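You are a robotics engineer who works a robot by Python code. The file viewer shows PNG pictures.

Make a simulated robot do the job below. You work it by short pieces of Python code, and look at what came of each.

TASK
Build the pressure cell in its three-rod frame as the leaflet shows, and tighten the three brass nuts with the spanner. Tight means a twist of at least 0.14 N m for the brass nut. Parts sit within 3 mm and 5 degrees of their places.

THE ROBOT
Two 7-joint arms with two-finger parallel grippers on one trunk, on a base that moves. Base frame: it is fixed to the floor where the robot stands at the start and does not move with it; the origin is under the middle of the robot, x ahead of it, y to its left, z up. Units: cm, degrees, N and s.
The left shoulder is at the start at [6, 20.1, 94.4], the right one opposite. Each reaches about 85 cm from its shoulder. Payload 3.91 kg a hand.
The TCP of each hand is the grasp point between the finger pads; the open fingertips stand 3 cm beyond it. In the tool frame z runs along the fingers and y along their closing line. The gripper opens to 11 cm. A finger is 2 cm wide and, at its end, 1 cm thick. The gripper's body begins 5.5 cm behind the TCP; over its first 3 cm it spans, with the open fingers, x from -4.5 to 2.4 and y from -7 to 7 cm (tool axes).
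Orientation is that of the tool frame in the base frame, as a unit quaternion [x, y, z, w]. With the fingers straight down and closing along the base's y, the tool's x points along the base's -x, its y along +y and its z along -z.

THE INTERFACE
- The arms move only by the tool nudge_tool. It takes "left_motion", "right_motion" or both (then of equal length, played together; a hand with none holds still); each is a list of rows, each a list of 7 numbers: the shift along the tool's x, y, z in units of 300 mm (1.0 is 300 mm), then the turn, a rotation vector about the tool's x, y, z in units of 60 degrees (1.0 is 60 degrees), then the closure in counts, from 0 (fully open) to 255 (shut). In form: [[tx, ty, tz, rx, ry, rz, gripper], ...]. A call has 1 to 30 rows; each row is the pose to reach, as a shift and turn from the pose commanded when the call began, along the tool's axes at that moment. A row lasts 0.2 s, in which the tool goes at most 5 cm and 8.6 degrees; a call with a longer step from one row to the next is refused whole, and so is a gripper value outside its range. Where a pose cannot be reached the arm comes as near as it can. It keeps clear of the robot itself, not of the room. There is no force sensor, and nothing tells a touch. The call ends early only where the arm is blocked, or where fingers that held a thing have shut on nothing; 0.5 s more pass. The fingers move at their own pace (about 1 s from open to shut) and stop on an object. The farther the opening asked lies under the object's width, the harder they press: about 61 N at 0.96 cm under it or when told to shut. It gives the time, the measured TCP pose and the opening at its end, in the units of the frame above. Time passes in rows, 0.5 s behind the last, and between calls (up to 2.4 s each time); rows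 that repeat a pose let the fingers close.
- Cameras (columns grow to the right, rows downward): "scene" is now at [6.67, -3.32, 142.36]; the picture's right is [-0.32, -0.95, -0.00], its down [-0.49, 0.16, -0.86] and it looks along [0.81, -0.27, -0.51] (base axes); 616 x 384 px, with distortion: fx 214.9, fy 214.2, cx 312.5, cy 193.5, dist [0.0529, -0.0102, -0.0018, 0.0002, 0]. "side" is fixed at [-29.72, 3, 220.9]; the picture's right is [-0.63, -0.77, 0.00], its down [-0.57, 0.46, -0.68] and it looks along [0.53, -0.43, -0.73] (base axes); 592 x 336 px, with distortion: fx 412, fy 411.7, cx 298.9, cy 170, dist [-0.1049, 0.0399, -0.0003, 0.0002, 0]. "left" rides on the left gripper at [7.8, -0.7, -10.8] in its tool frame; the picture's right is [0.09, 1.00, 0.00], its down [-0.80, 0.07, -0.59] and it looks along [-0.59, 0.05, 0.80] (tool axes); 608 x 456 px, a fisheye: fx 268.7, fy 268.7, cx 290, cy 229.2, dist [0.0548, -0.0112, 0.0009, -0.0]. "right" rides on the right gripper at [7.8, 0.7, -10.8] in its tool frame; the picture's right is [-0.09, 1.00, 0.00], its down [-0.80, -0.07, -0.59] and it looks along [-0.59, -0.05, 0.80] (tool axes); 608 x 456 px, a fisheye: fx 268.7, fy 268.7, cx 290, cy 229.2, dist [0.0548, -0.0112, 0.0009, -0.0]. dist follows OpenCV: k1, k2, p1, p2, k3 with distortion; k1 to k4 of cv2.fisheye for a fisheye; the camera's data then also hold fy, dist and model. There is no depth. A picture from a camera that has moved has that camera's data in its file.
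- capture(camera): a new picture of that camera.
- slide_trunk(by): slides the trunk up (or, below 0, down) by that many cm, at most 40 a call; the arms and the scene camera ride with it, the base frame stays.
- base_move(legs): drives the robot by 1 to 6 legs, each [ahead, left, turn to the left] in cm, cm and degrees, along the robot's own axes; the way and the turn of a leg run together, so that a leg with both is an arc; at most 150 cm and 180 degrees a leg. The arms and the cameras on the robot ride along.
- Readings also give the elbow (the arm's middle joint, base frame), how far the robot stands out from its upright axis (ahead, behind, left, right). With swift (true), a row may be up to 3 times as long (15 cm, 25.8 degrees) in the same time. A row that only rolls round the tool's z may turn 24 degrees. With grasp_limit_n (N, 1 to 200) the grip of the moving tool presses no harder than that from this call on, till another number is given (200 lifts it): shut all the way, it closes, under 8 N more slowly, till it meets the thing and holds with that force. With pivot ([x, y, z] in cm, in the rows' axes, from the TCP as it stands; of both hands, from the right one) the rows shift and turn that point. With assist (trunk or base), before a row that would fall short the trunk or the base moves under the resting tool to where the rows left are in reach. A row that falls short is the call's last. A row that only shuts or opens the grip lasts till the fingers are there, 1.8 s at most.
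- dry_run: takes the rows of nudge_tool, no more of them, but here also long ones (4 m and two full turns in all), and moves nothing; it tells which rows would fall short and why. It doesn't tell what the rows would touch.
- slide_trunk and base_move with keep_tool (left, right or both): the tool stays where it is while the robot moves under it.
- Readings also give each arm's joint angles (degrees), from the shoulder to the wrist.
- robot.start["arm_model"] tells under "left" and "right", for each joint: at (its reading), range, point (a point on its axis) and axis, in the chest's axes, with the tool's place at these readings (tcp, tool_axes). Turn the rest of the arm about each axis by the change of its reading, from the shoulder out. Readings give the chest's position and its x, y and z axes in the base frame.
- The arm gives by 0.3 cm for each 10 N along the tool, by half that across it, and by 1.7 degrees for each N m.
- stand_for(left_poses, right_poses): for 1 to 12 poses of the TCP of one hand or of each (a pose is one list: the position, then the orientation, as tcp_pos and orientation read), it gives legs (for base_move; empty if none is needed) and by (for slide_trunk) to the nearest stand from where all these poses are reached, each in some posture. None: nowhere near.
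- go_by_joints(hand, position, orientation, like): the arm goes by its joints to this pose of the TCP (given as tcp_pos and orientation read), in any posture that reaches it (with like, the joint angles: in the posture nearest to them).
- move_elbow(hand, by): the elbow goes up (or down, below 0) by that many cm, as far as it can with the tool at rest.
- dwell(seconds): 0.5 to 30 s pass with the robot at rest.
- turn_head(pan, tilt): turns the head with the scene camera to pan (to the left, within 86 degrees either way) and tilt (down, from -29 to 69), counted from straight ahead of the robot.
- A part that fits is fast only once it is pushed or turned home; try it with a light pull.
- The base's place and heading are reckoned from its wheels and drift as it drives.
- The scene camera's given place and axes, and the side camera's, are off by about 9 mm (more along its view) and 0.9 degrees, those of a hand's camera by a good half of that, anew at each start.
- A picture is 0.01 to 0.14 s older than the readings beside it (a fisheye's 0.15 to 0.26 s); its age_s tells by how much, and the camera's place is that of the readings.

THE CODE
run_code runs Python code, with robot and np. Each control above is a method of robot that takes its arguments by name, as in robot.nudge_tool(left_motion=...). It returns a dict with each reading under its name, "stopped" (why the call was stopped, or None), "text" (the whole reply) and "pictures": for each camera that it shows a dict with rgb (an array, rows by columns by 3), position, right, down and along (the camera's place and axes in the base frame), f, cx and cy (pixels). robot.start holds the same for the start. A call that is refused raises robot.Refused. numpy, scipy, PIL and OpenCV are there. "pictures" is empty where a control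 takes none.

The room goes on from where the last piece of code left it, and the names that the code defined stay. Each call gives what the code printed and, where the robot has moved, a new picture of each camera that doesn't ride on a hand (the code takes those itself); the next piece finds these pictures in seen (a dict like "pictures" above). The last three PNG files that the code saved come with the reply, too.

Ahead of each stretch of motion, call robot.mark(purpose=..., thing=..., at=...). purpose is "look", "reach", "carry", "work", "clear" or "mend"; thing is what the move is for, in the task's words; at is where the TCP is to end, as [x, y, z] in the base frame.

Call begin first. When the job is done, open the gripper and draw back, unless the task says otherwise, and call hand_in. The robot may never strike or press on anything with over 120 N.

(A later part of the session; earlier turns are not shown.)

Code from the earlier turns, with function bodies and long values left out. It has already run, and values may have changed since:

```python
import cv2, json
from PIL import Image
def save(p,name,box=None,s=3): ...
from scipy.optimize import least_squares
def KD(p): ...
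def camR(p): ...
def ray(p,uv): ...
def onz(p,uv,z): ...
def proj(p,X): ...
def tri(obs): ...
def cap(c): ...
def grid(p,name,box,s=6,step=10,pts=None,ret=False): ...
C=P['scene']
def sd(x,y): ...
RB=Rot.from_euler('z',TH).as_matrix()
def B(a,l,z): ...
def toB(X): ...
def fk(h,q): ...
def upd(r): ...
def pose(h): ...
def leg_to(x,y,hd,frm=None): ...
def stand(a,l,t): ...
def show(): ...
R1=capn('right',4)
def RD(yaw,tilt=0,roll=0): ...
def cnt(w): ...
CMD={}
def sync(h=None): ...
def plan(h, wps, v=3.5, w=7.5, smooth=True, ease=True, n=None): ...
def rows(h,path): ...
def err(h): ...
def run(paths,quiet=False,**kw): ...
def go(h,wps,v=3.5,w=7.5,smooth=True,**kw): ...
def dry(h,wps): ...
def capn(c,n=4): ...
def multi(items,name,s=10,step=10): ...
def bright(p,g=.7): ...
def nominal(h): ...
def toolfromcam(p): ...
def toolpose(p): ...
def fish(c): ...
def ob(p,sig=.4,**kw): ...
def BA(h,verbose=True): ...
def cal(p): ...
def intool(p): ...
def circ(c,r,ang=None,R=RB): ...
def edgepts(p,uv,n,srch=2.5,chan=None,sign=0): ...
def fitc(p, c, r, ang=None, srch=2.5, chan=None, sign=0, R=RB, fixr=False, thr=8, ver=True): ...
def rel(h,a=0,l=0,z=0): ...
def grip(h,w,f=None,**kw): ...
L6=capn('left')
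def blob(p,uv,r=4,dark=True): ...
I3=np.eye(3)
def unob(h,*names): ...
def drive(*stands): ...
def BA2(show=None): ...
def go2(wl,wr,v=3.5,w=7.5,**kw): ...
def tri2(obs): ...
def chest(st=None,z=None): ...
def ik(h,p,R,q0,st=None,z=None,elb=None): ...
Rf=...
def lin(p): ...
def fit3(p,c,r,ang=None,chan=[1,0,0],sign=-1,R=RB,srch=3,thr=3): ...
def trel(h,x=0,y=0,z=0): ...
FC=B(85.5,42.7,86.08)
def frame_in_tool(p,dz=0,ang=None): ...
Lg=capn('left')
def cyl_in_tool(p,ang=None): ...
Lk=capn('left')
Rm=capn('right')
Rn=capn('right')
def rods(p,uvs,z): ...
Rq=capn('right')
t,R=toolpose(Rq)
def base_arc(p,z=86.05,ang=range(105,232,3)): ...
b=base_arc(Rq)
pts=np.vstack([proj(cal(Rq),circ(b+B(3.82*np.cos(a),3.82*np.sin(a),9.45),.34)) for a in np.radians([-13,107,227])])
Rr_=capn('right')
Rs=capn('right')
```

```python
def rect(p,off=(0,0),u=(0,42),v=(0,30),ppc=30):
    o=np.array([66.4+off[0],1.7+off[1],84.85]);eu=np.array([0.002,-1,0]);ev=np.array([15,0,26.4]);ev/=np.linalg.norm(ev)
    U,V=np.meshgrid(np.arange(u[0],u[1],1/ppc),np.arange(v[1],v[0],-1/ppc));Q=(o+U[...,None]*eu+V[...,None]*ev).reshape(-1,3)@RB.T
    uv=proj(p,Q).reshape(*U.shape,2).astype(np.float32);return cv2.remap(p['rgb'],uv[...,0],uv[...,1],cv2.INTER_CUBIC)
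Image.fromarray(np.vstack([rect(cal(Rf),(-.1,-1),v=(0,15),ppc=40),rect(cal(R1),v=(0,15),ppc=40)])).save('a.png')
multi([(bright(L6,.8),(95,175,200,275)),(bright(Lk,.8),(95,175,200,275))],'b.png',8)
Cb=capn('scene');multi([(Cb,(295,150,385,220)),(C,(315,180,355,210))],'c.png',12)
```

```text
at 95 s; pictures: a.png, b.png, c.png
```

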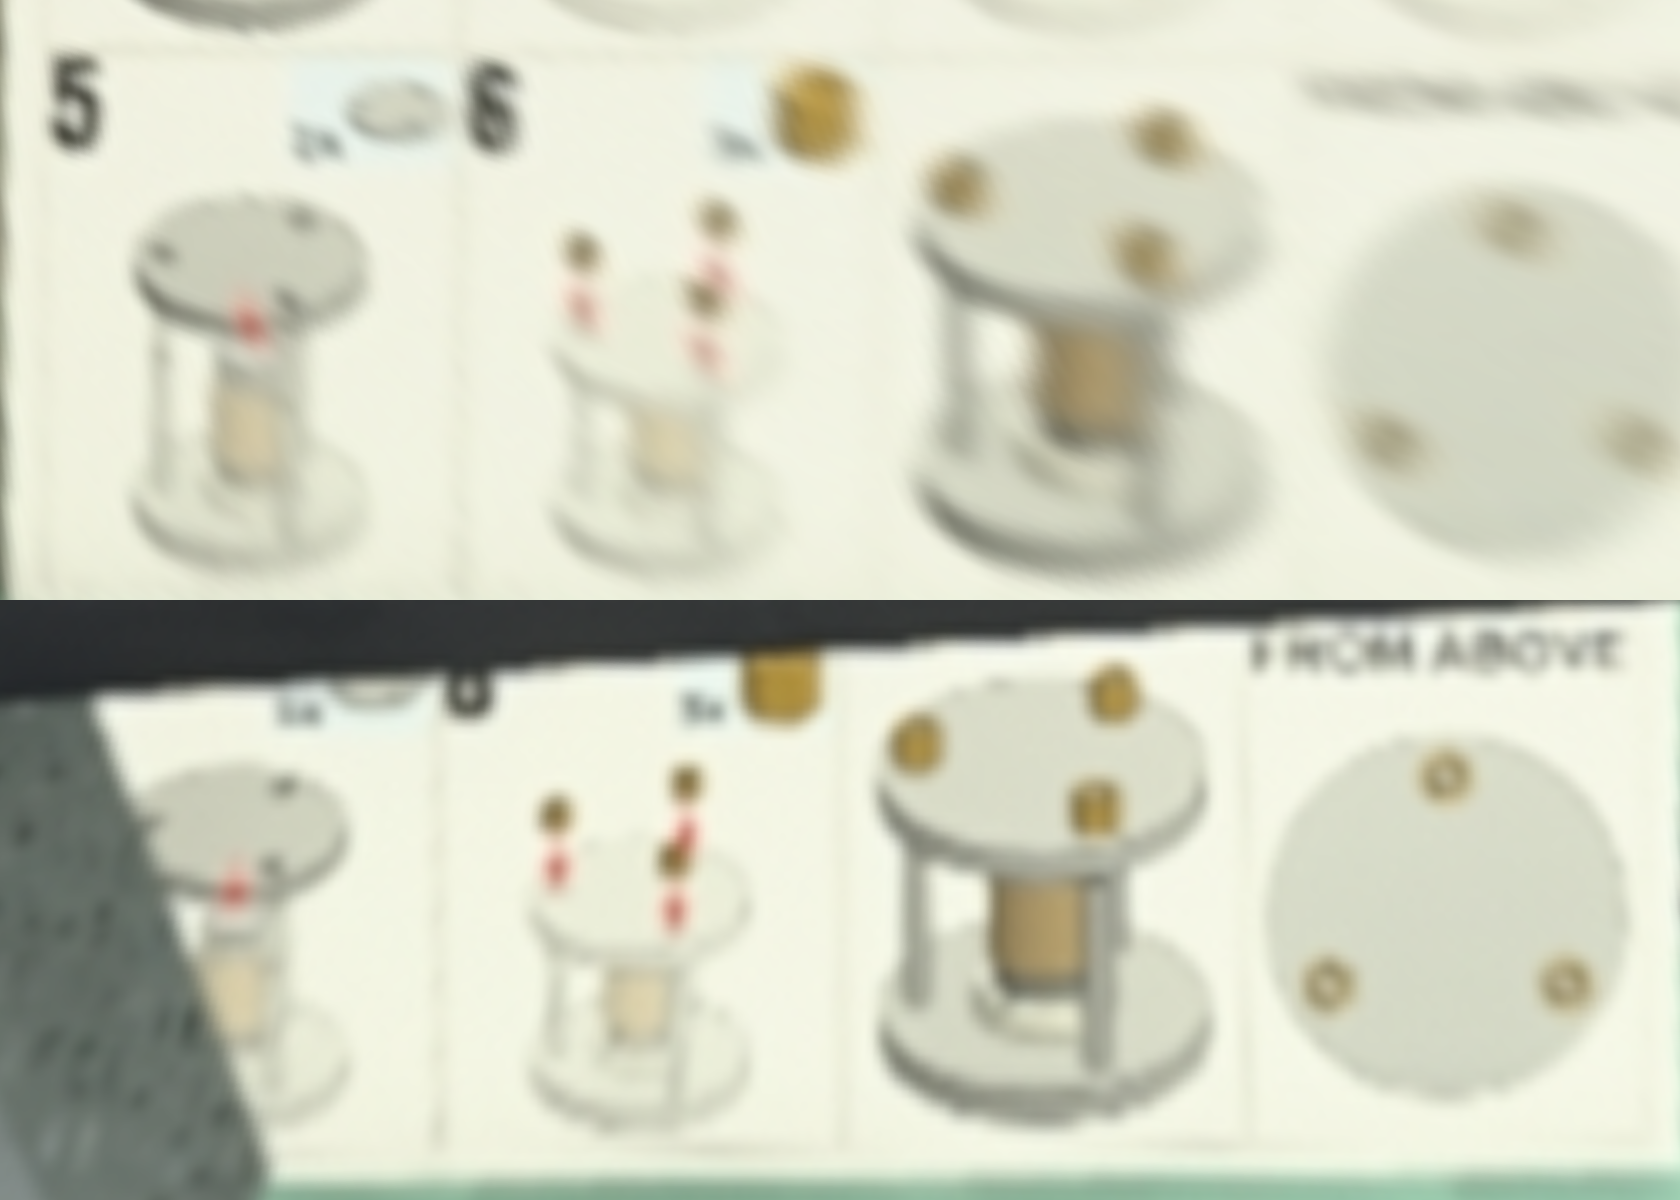

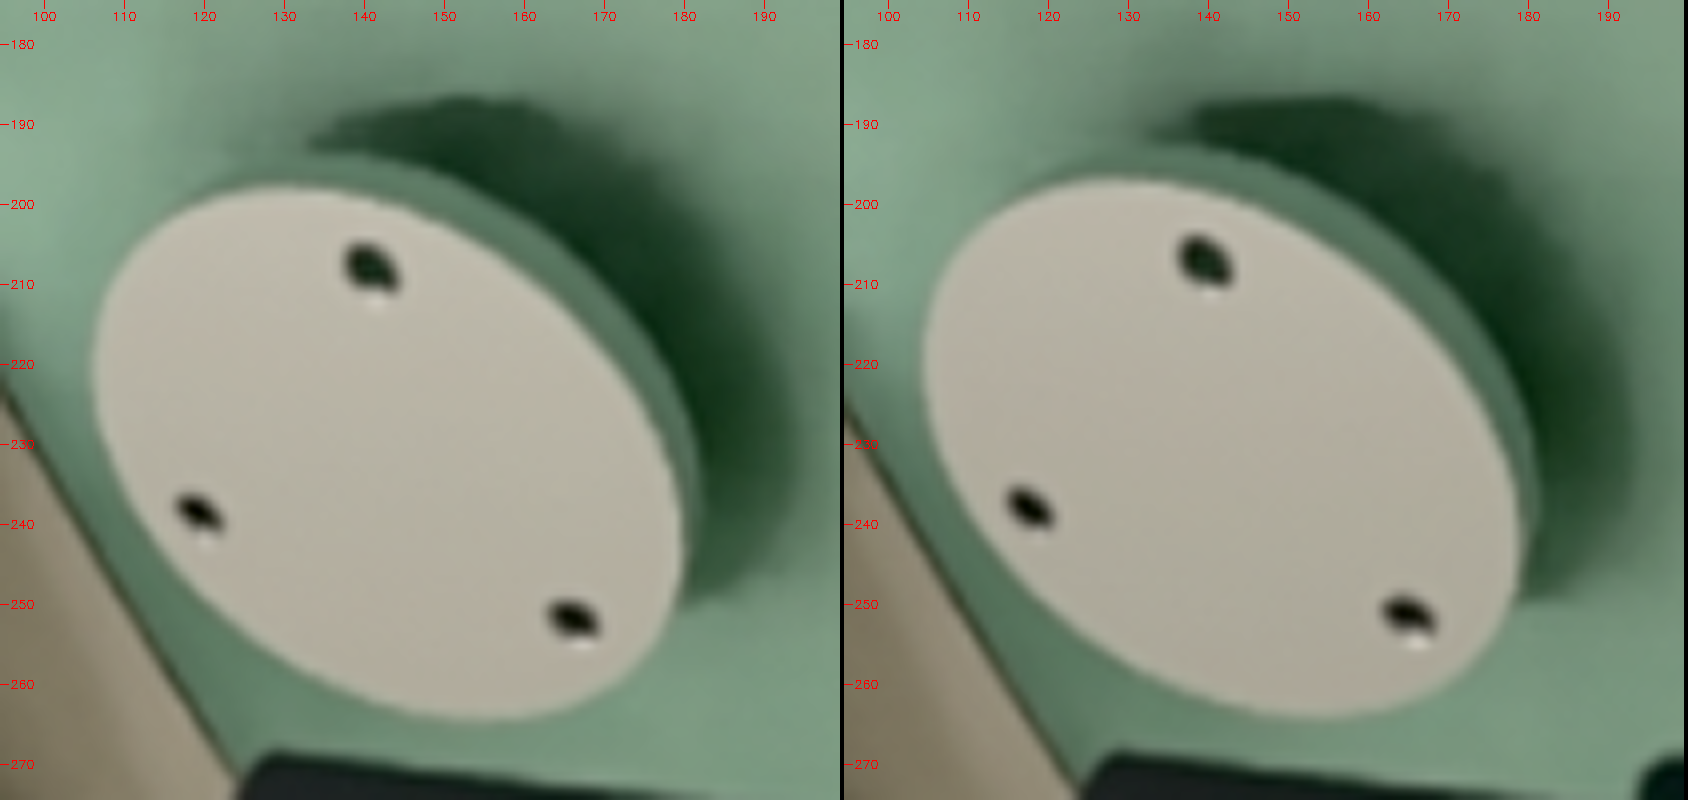

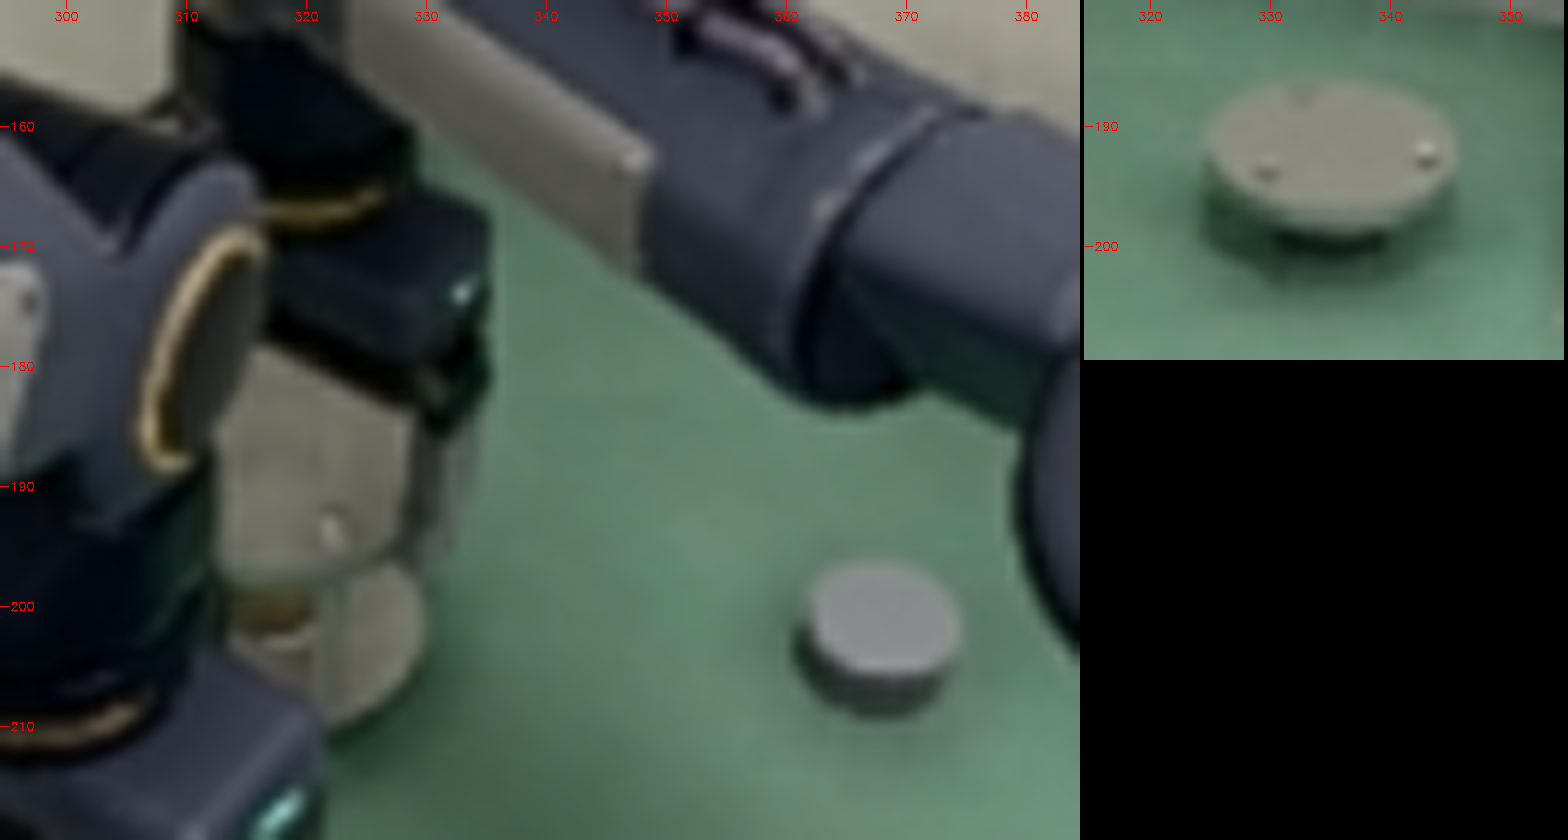

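```python
def hexpts(c,af,ang,R=RB,fr=(-.3,-.15,0,.15,.3)):
    P_=[];N_=[];I_=[]
    for k in range(6):
        a=np.radians(ang+60*k);n=np.array([np.cos(a),np.sin(a),0]);t=np.array([-n[1],n[0],0])
        for f in fr: P_.append(n*af/2+t*f*af*.577);N_.append(n);I_.append(k)
    return np.asarray(c)+np.array(P_)@R.T,np.array(N_)@R.T,np.array(I_)
def topview(p,c,half=1.5,ppc=120,R=RB):
    g=np.arange(-half,half,1/ppc);U,V=np.meshgrid(g,g);Q=np.asarray(c)+np.c_[-V.ravel(),-U.ravel(),0*U.ravel()]@R.T
    uv=proj(p,Q).reshape(*U.shape,2).astype(np.float32);return cv2.remap(p['rgb'],uv[...,0],uv[...,1],cv2.INTER_CUBIC)
def fithex(p,c,R=RB,chan=[1,0,0],use=None):
    best=None
    for a0 in (0,15,30,45):
        x=np.array([c[0],c[1],1.3,a0],float)
        for it in range(4):
            cc=np.r_[x[:2],c[2]];P_,N_,I_=hexpts(cc,x[2],x[3],R);uv=proj(p,P_);T_=np.cross(N_,[0,0,1.]);t=proj(p,P_+.01*T_)-uv;n=np.c_[t[:,1],-t[:,0]];n/=np.linalg.norm(n,axis=1)[:,None];n*=np.sign(((uv-proj(p,cc))*n).sum(1))[:,None]
            e,s=edgepts(lin(p),uv,n,1.6,chan,-1);ok=s>2;Q=onz(p,e[ok],c[2])
            def f(y):
                a=np.radians(y[3]+60*I_[ok]);n=np.c_[np.cos(a),np.sin(a),0*a]@R.T;return ((Q[:,:2]-y[:2])*n[:,:2]).sum(1)-y[2]/2
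            o=least_squares(f,x,loss='cauchy',f_scale=.03);x=o.x
        sc=o.cost/ok.sum()+(30-ok.sum())*1e-5
        if best is None or sc<best[0]: best=(sc,x,ok.sum())
    x=best[1];cc=np.r_[x[:2],c[2]];print('hex',(cc@R).round(2),'af',x[2].round(2),'normal',(x[3]%60).round(1),'n',best[2],'cost',round(best[0]*1e4,2));return cc,x[3]%60
ims=[]
for p in (Lk,Lg,Rm,Rn):
    c=cal(p);u=blob(p,proj(c,B(80,21.2,85.86)),5);n1=onz(c,u,85.86);fithex(c,n1);ims.append(topview(c,n1))
Image.fromarray(np.hstack(ims)).save('a.png')
robot.mark(purpose='clear',thing='top plate',at=B(60,0,110).tolist())
p=rel('right',z=1.0);R=CMD['right'][1]
run({'right':[(p,R,0),(p,R,11),(p,R,11)]})
Rt=capn('right');print(fit3(intool(Rt),[0,0,1.6],5.0,ang=list(range(-130,130,3)),R=I3,srch=5))
go('right',[(rel('right',z=7),None,None)],v=3)
Ru=capn('right');print(toB(fit3(cal(Ru),FC+[0,0,8.45],5.0)));multi([(Ru,(190,50,390,230))],'b.png',5)
```

```text
hex [79.75 20.91 85.86] af 1.36 normal 46.5 n 30 cost 1.33
hex [79.7  21.35 85.86] af 1.33 normal 47.2 n 30 cost 1.34
Traceback (most recent call last):
  File "code55", line 26, in <module>
    c=cal(p);u=blob(p,proj(c,B(80,21.2,85.86)),5);n1=onz(c,u,85.86);fithex(c,n1);ims.append(topview(c,n1))
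                                                                    ~~~~~~^^^^^^
  File "code55", line 17, in fithex
    e,s=edgepts(lin(p),uv,n,1.6,chan,-1);ok=s>2;Q=onz(p,e[ok],c[2])
                                                  ~~~^^^^^^^^^^^^^^
  File "code2", line 14, in onz
    d=ray(p,uv);o=np.array(p['position'])
  File "code2", line 9, in ray
    n=(cv2.fisheye.undistortPoints(a,K,D) if p['model']=='fisheye' else cv2.undistortPoints(a,K,D)).reshape(-1,2)
      ^^^^^^^^^^^^^^^^^^^^^^^^^^^^^^^^^^^^^^^^^^^^^^^^^^^^^^^^^^^^^^^^^^^^^^^^^^^^^^^^^^^^^^^^^^^^^^^^^^^^^
AttributeError: 'NoneType' object has no attribute 'reshape'
at 95 s; pictures: none, as the robot has not moved
```

```python
robot.mark(purpose='clear',thing='top plate',at=B(62,2,110).tolist())
p=rel('right',z=1.0);R=CMD['right'][1]
run({'right':[(p,R,0),(p,R,11),(p,R,11)]})
Rt=capn('right')
go('right',[(rel('right',z=7),None,None),(B(82,35,106),None,None),(B(72,18,109),RD(0),8),(B(62,0,110),RD(15),3.5)],v=3.2)
robot.mark(purpose='reach',thing='first brass nut',at=B(79.75,21.1,88.1).tolist())
wl=[(B(70,31,102),RD(70),None),(B(79,21.7,97),RD(137),None),(B(79.75,21.1,92),None,2.8)]
dry('left',wl+[(B(79.75,21.1,88),None,None),(B(80,24,101),None,None),(B(84.5,46.4,101),RD(160),None),(B(84.5,46.4,97.5),RD(160),None)])
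go('left',wl,v=3,w=8)
Lm=capn('left');c=cal(Lm);u=blob(Lm,proj(c,B(79.75,21.1,85.86)),7);n1,ang=fithex(c,onz(c,u,85.86));t,R=toolpose(Lm);print((n1-t)@R)
multi([(Rt,(170,50,410,290)),(bright(Lm,.85),(220,130,360,260))],'b.png',5)
```

```text
right at [85.55 42.61 96.14] err [-0.08 -0.04  0.09] [ 0.14  0.39 -0.06] w 10.99 elb [ 68.8   16.24 120.07] q [-10.3, 76.2, 39.1, 40.8, -56.0, 84.1, 70.6]
right at [ 62.14  -0.04 110.14] err [ 0.14 -0.04  0.14] [ 0.04  0.41 -0.04] w 3.51 elb [ 33.37  -0.39 143.38] q [56.0, -19.9, 36.7, 123.5, -7.7, 66.1, -14.1]
every row is in reach
left at [79.52 20.97 91.91] err [-0.23 -0.13 -0.09] [0.   0.23 0.11] w 2.78 elb [ 50.16  20.66 122.56] q [-61.8, 85.9, -57.8, 57.5, 47.0, 70.9, 136.8]
hex [79.55 21.23 85.86] af 1.29 normal 49.2 n 30 cost 0.38
[-0.14 -0.2   6.06]
at 105 s; pictures: scene, side, b.png
```

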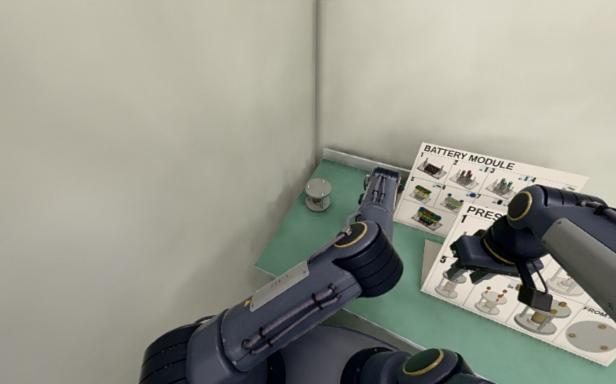

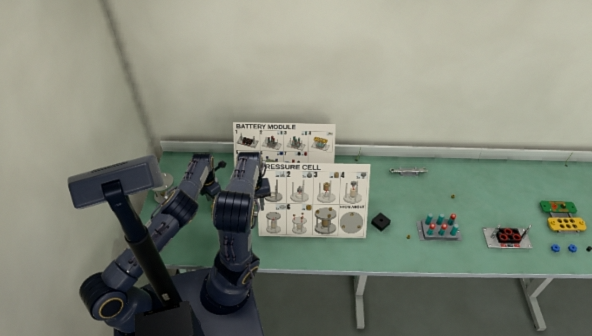

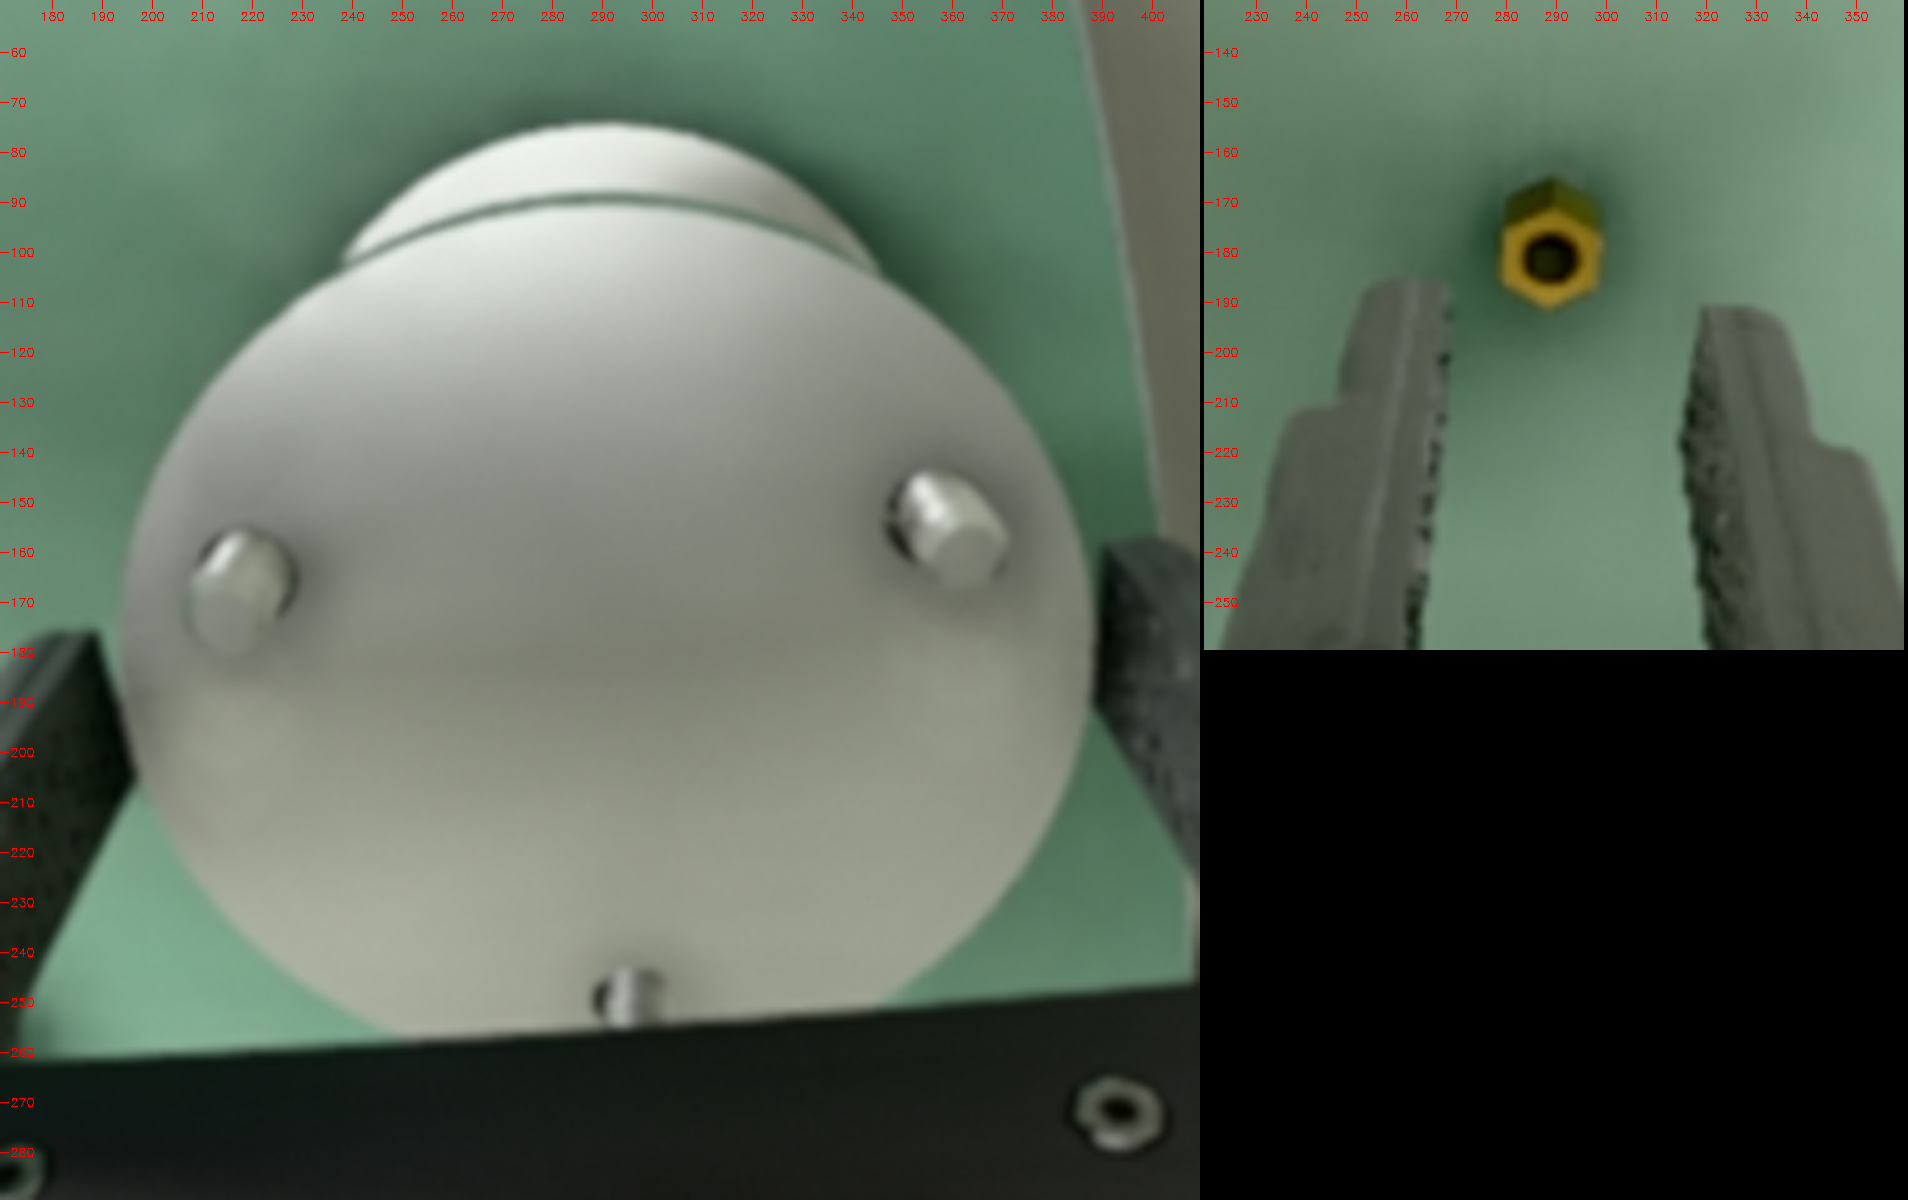

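```python
go('left',[(trel('left',-.07,-.2,2),RD(139),None),(trel('left',-.07,-.2,3.7),None,None)],v=1.2)
Ln=capn('left');it=intool(Ln);u=blob(Ln,(293,210),8)
for z in (2.0,2.3): fithex(it,onz(it,u,z),I3)
multi([(bright(Ln,.85),(255,175,330,235))],'b.png',12)
for z in (2.0,2.2,2.4,3.2,3.4,3.6): print(z,proj(it,np.array([.75,0,z])),proj(it,np.array([0,0,z])))
```

```text
left at [79.81 21.21 88.31] err [-0.03 -0.08  0.01] [-0.12  0.34 -0.1 ] w 2.78 elb [ 50.92  20.96 120.49] q [-60.4, 89.1, -56.3, 57.3, 48.0, 67.5, 138.0]
hex [0.11 0.02 2.  ] af 1.26 normal 30.6 n 30 cost 0.26
hex [-0.08  0.05  2.3 ] af 1.29 normal 30.6 n 30 cost 0.26
2.0 [293.95 199.59] [292.61 211.09]
2.2 [293.9  197.79] [292.57 209.2 ]
2.4 [293.84 196.03] [292.53 207.36]
3.2 [293.63 189.38] [292.38 200.39]
3.4 [293.58 187.8 ] [292.35 198.73]
3.6 [293.53 186.27] [292.31 197.12]
at 107 s; pictures: scene, side, b.png
```

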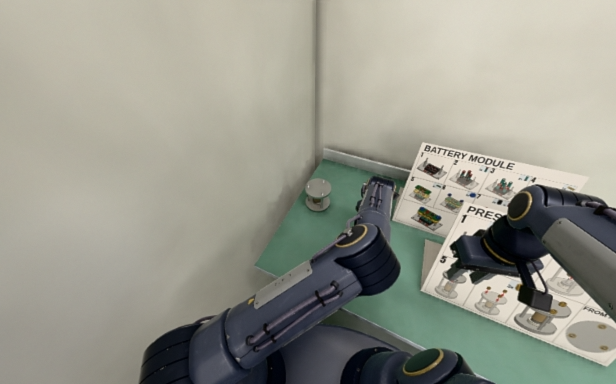

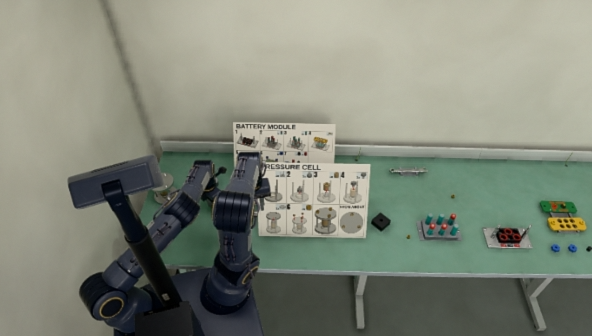

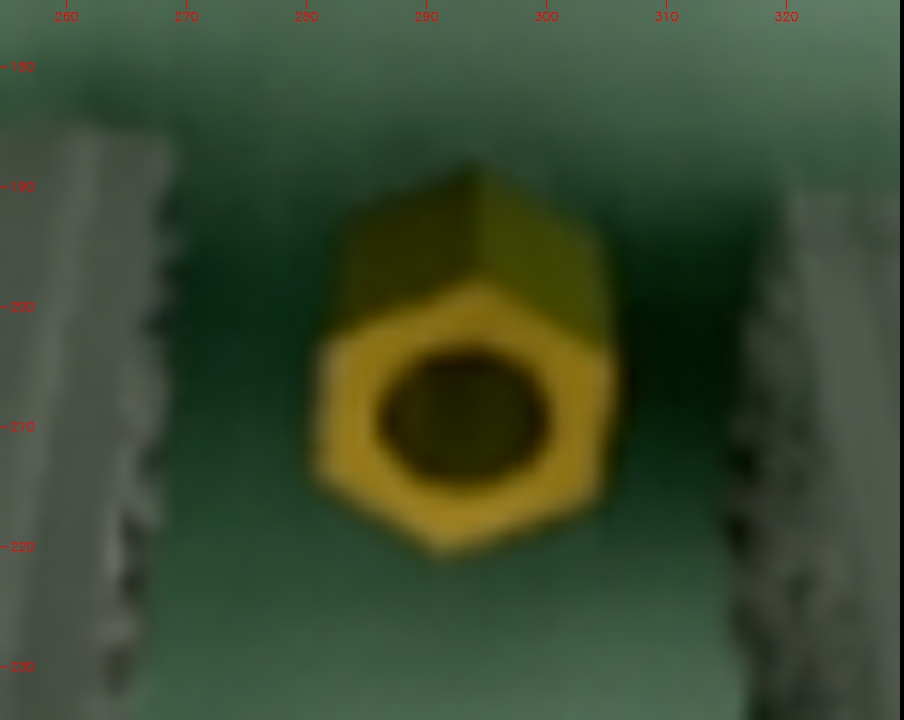

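```python
grip('left',0,10)
Lo=capn('left');it=intool(Lo)
def onx(p,uv,x): d=ray(p,uv);return p['position']+d*(x-p['position'][0])/d[0]
print([onz(it,u,-5.5) for u in((127,269),(460,288))],[onx(it,u,2.4) for u in((101,316),(483,332))])
print([onx(it,u,x) for x in(2.4,3) for u in((70,400),(509,405))])
t0=np.array(robot.start['left_tcp_pos']);R0=np.diag([-1.,1,-1])
box=np.array([[x,y,z] for x in np.linspace(-4.5,2.4,15) for y in(-7,7) for z in(-5.5,-8.5,-12)]+[[2.4,y,z] for y in np.linspace(-7,7,30) for z in(-5.5,-8.5,-12)]+[[1,5.5,3],[1,-5.5,3]])
pl=proj(C,t0+box@R0.T);pr=proj(C,np.array(robot.start['right_tcp_pos'])+box@R0.T)
multi([(bright(C),(150,140,310,290),pl),(bright(C),(470,190,616,310),pr)],'a.png',6)
fithex(it,np.array([0,0,2.25]),I3)
```

```text
left at [79.81 21.21 88.31] err [-0.03 -0.08  0.01] [-0.23 -0.12 -0.01] w 1.23 elb [ 50.91  20.99 120.99] q [-60.5, 89.0, -56.3, 57.7, 48.0, 67.0, 137.8]
[array([ 2.21, -5.49, -5.5 ]), array([ 2.23,  5.51, -5.5 ])] [array([ 2.4 , -5.34, -7.46]), array([ 2.4 ,  5.31, -7.45])]
[array([ 2.4 , -5.14, -9.8 ]), array([ 2.4 ,  5.08, -9.78]), array([ 3. , -4.7, -9.9]), array([ 3.  ,  4.44, -9.88])]
hex [-0.11  0.    2.25] af 1.29 normal 32.7 n 29 cost 1.31
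at 108 s; pictures: scene, side, a.png
```

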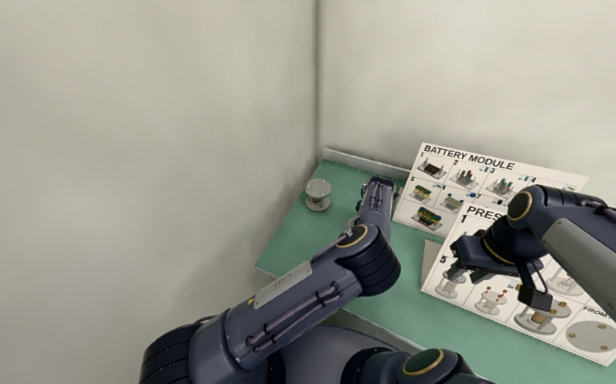

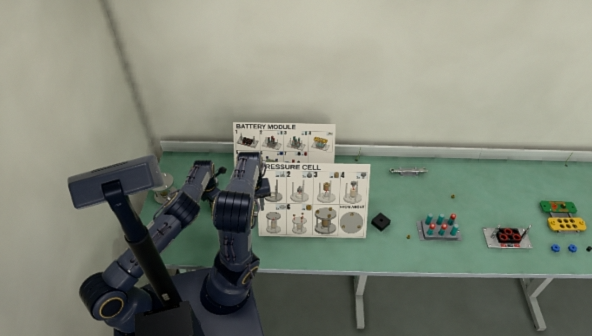

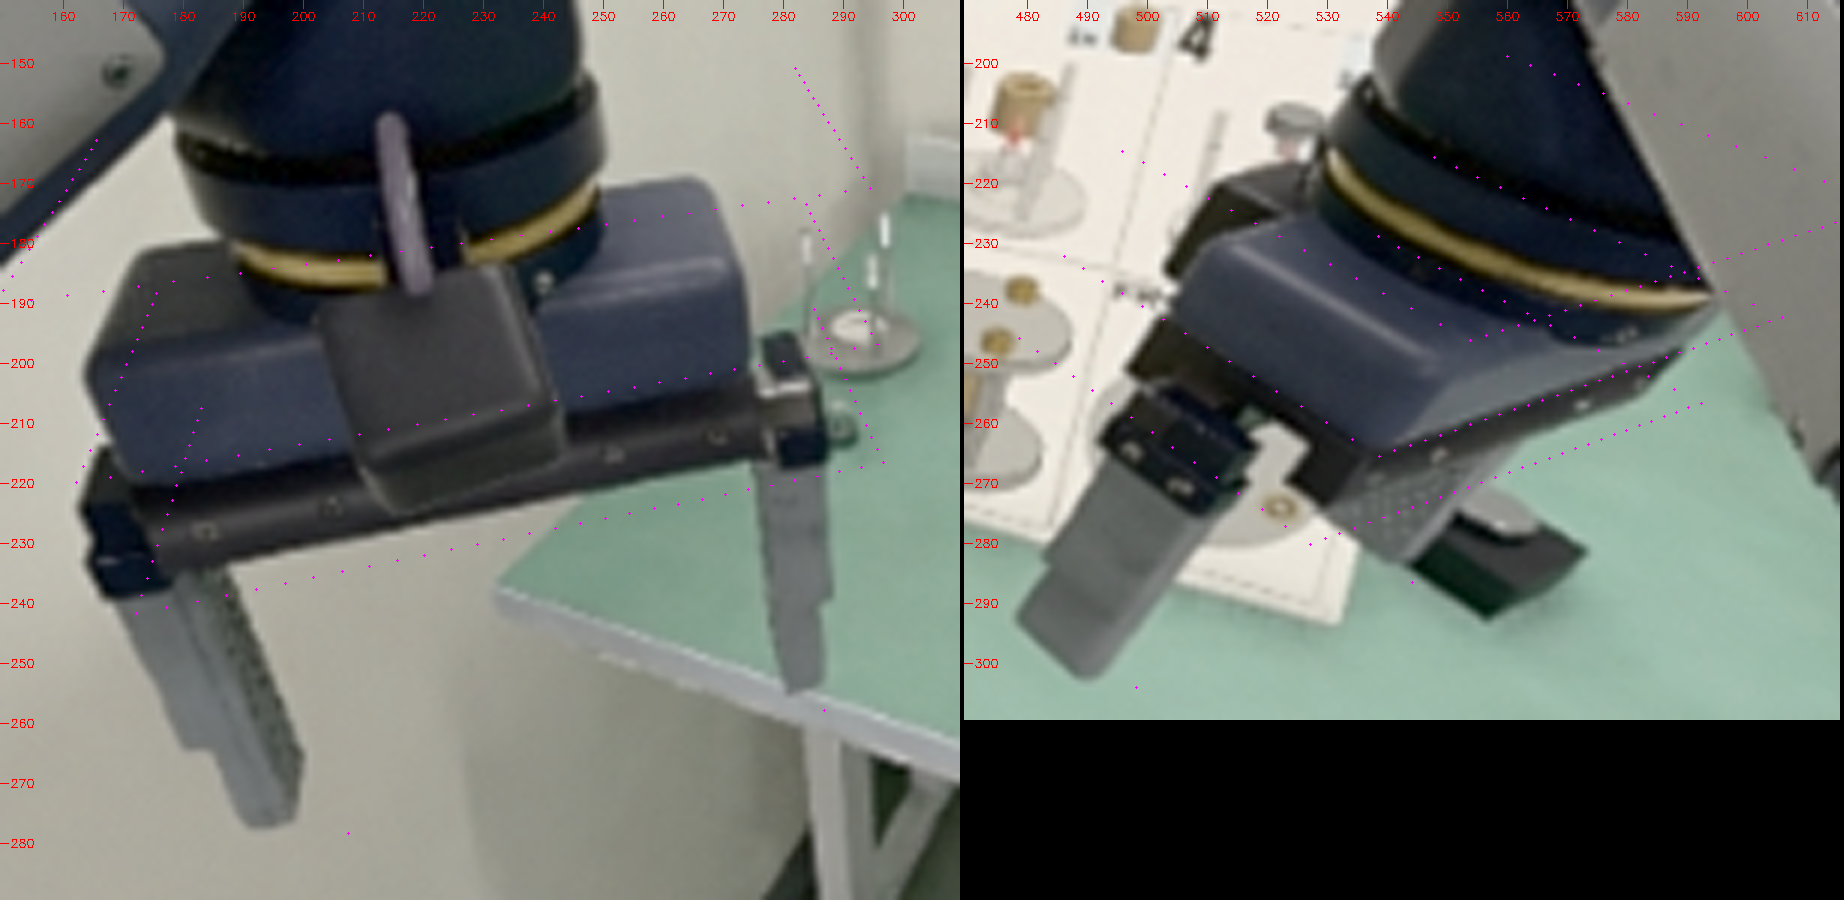

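```python
robot.mark(purpose='carry',thing='first brass nut',at=B(84.45,46.4,98.5).tolist())
go('left',[(rel('left',z=6),None,None),(B(81,29,101),RD(150),None),(B(84.45,46.4,103),RD(160),None),(B(84.45,46.4,102),None,None)],v=3)
Lp=capn('left');c=cal(Lp)
PC=FC+[0,0,8.35]
pc=fit3(c,PC,5.0,srch=5);print(toB(pc))
def rodpos(pc,yaw=-13): return [pc+B(3.81*np.cos(a),3.81*np.sin(a),1.0) for a in np.radians(np.array([240,120,0])+yaw)]
pts=np.vstack([proj(c,circ(q,.33)) for q in rodpos(pc)]+[proj(c,circ(pc,5))])
multi([(bright(Lp,.9),(190,70,390,240),pts)],'b.png',7)
t,R=toolpose(Lp);print((rodpos(pc)[1]-t)@R);fithex(intool(Lp),np.array([-.1,0,2.25]),I3)
```

```text
left at [ 84.39  46.4  101.95] err [-0.06 -0.   -0.05] [-0.23 -0.04 -0.24] w 1.26 elb [ 55.17  34.61 126.35] q [-38.6, 73.1, -66.9, 49.1, 42.2, 82.7, 137.8]
[85.4  42.69 94.25]
[-0.01  0.07  6.66]
hex [-0.06  0.04  2.25] af 1.24 normal 28.2 n 22 cost 2.69
at 112 s; pictures: scene, side, b.png
```

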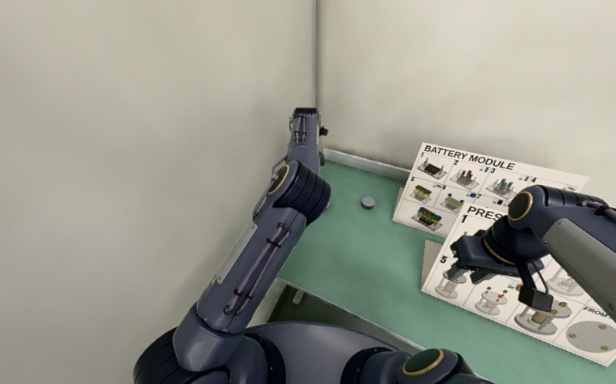

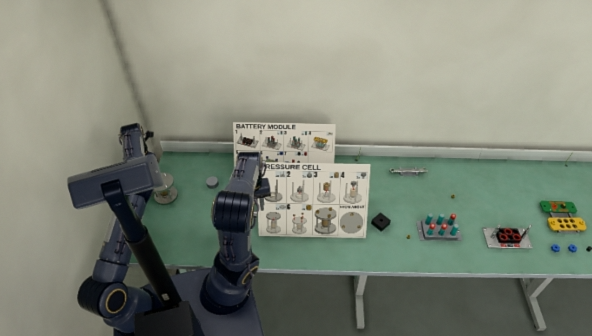

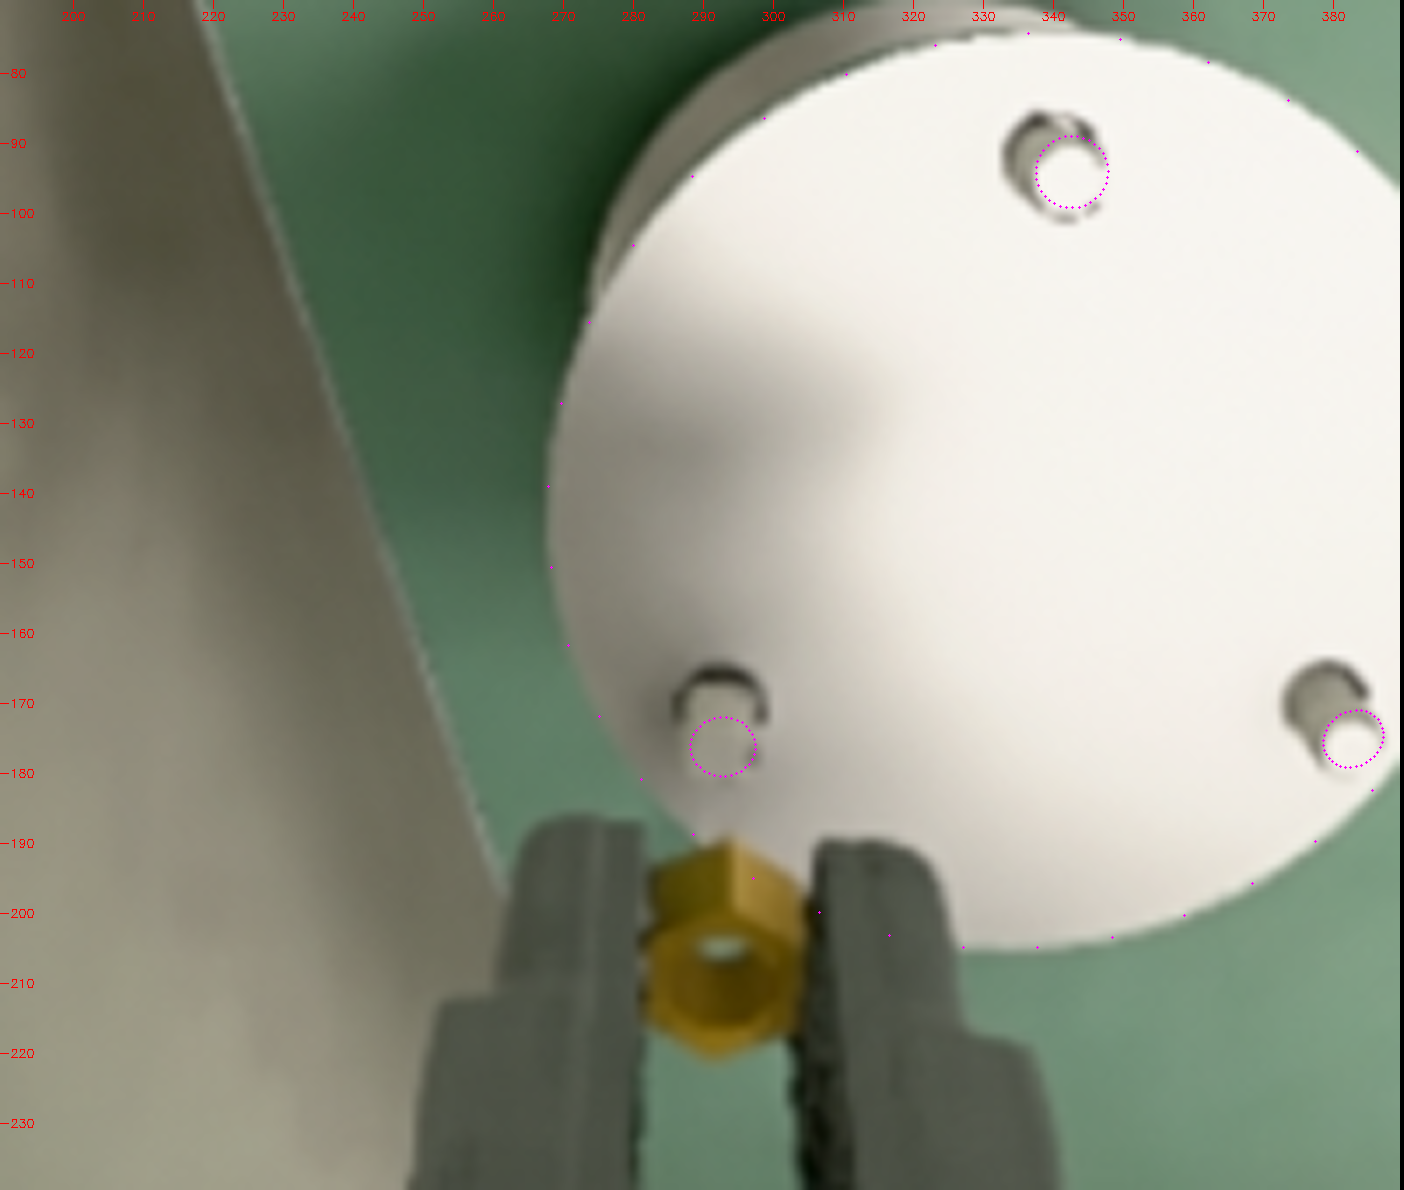

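```python
RODOFF=toolpose(Lp)[1]@np.array([-.05,-.02,0])
def rod_in_tool(p,k,draw=None):
    c=cal(p);pc=fit3(c,PC,5.0,srch=5);t,R=toolpose(p);rp=[q+RODOFF for q in rodpos(pc,FYAW)];v=(rp[k]-t)@R
    print('plate',toB(pc),'tcp',toB(t),'rod in tool',v.round(3).tolist())
    p['pts']=np.vstack([proj(c,circ(q,.33)) for q in rp]+[proj(c,circ(pc,5))]);return v
FYAW=-13;PC=pc.copy()
go('left',[(trel('left',.03,.02,2.9),None,None)],v=1)
Lq=capn('left');rod_in_tool(Lq,1)
multi([(bright(Lq,.9),(240,70,430,240),Lq['pts'])],'b.png',7)
```

```text
left at [84.27 46.29 98.94] err [-0.2  -0.08 -0.16] [ 0.    0.   -0.14] w 1.26 elb [ 55.73  34.22 124.95] q [-38.4, 76.0, -67.5, 50.8, 44.7, 80.0, 136.8]
plate [85.26 42.68 94.26] tcp [84.22 46.31 98.96] rod in tool [-0.121, -0.003, 3.703]
at 113 s; pictures: scene, side, b.png
```

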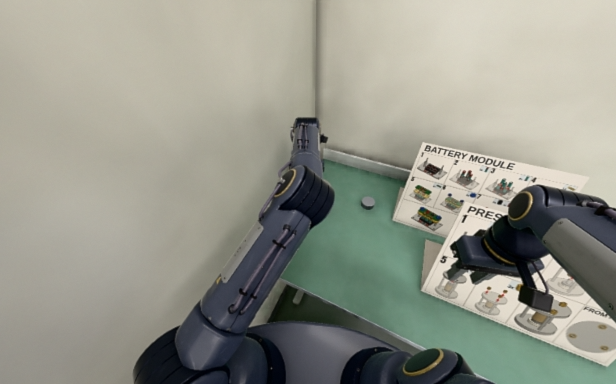

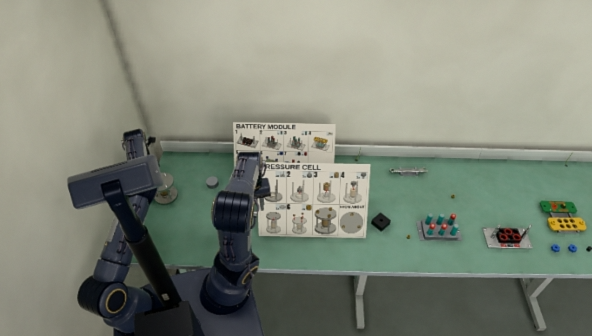

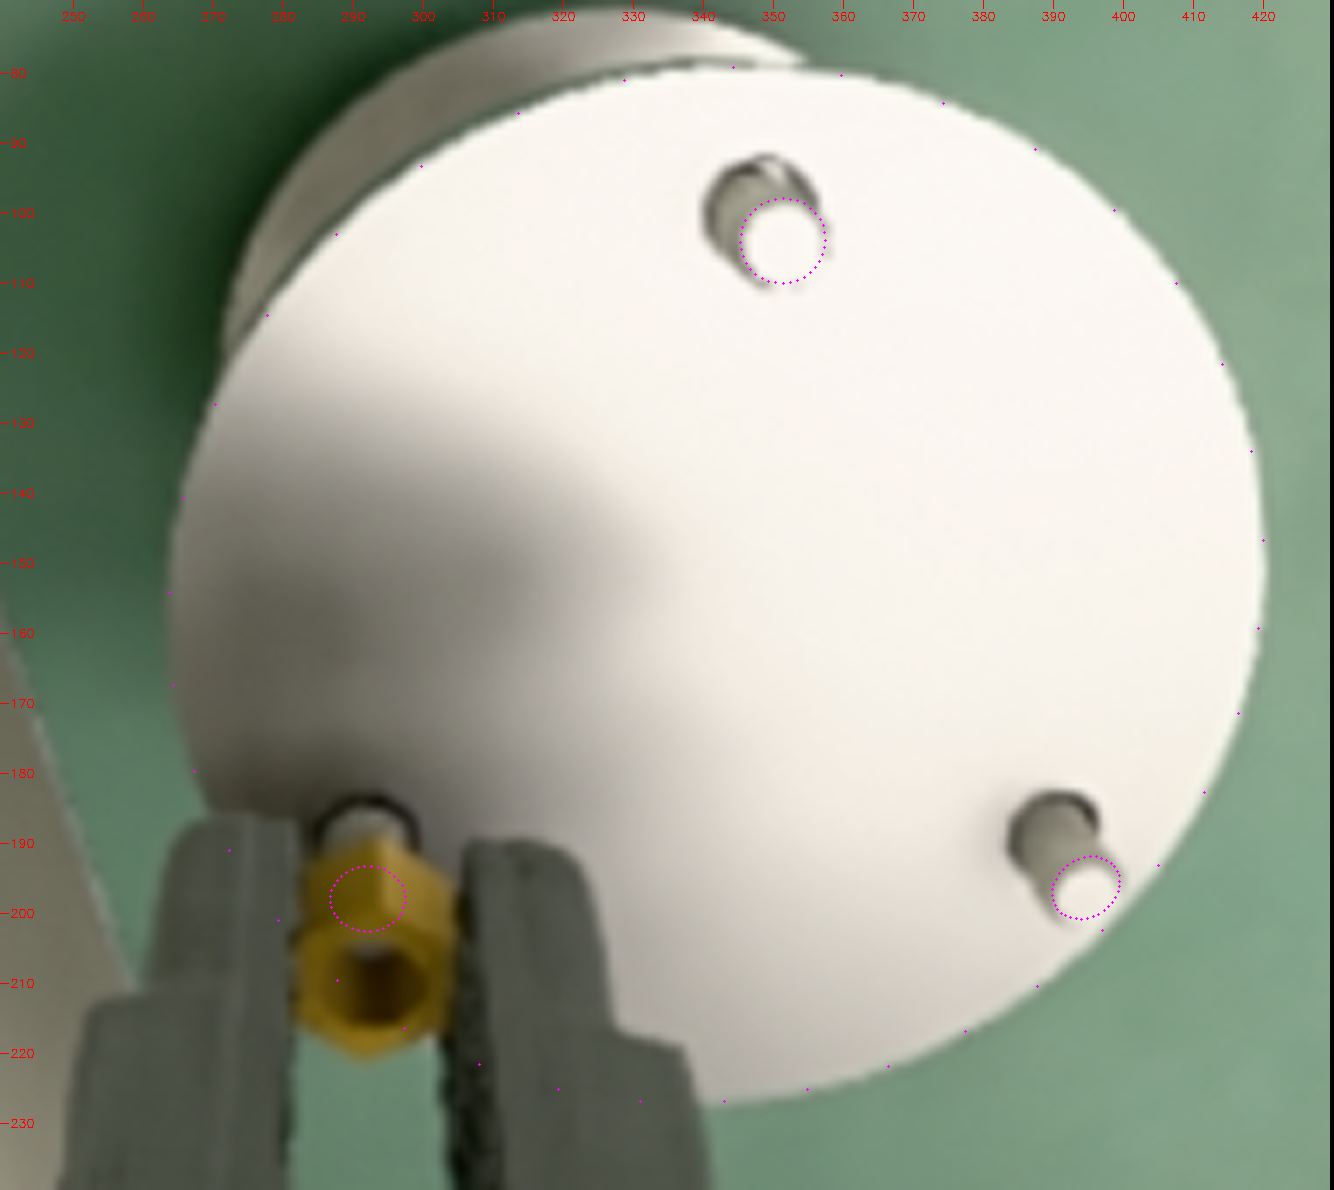

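```python
go('left',[(trel('left',0,0,.55),None,None)],v=.2)
Lr=capn('left');rod_in_tool(Lr,1)
multi([(bright(Lq,.8),(265,170,325,230)),(bright(Lr,.8),(265,170,325,230))],'b.png',10)
```

```text
left at [84.37 46.4  98.47] err [-0.11  0.03 -0.08] [ 0.    0.   -0.14] w 1.26 elb [ 56.14  34.4  124.86] q [-38.3, 76.2, -67.3, 51.2, 44.7, 79.4, 136.7]
plate [85.44 42.77 94.36] tcp [84.35 46.41 98.49] rod in tool [-0.076, -0.018, 3.127]
at 114 s; pictures: scene, side, b.png
```

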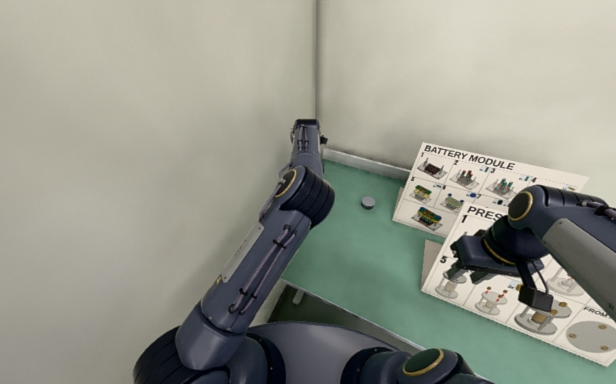

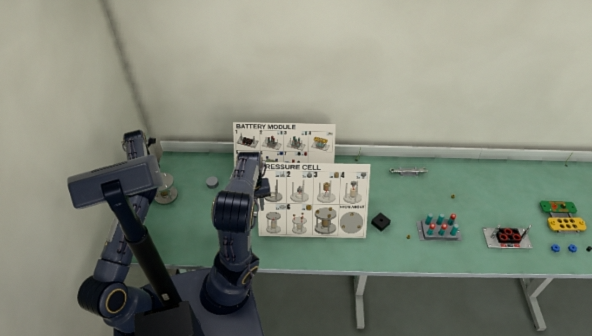

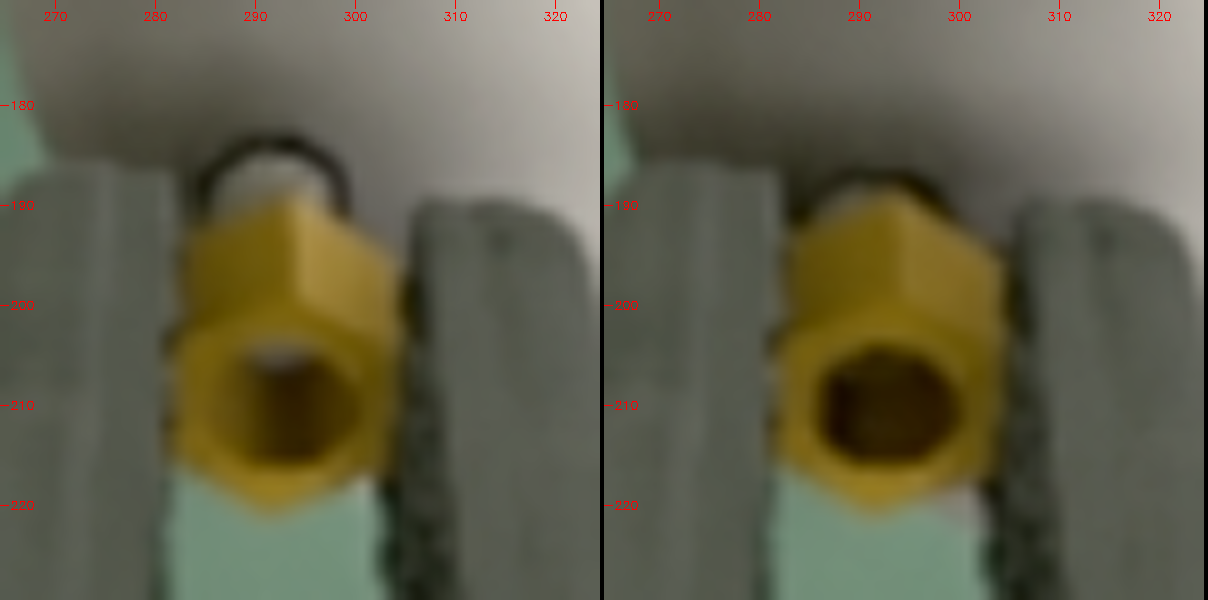

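```python
go('left',[(trel('left',0,0,.35),None,None)],v=.2)
Ls=capn('left');rod_in_tool(Ls,1)
multi([(bright(Lr,.8),(265,170,325,230)),(bright(Ls,.8),(265,170,325,230))],'b.png',10)
```

```text
left at [84.41 46.23 98.32] err [-0.06 -0.15  0.12] [ 0.    0.   -0.14] w 1.26 elb [ 56.14  34.4  124.86] q [-38.3, 76.4, -67.2, 51.3, 44.8, 79.1, 136.6]
plate [85.46 42.68 94.38] tcp [84.36 46.35 98.26] rod in tool [-0.048, 0.011, 2.881]
at 115 s; pictures: scene, side, b.png
```

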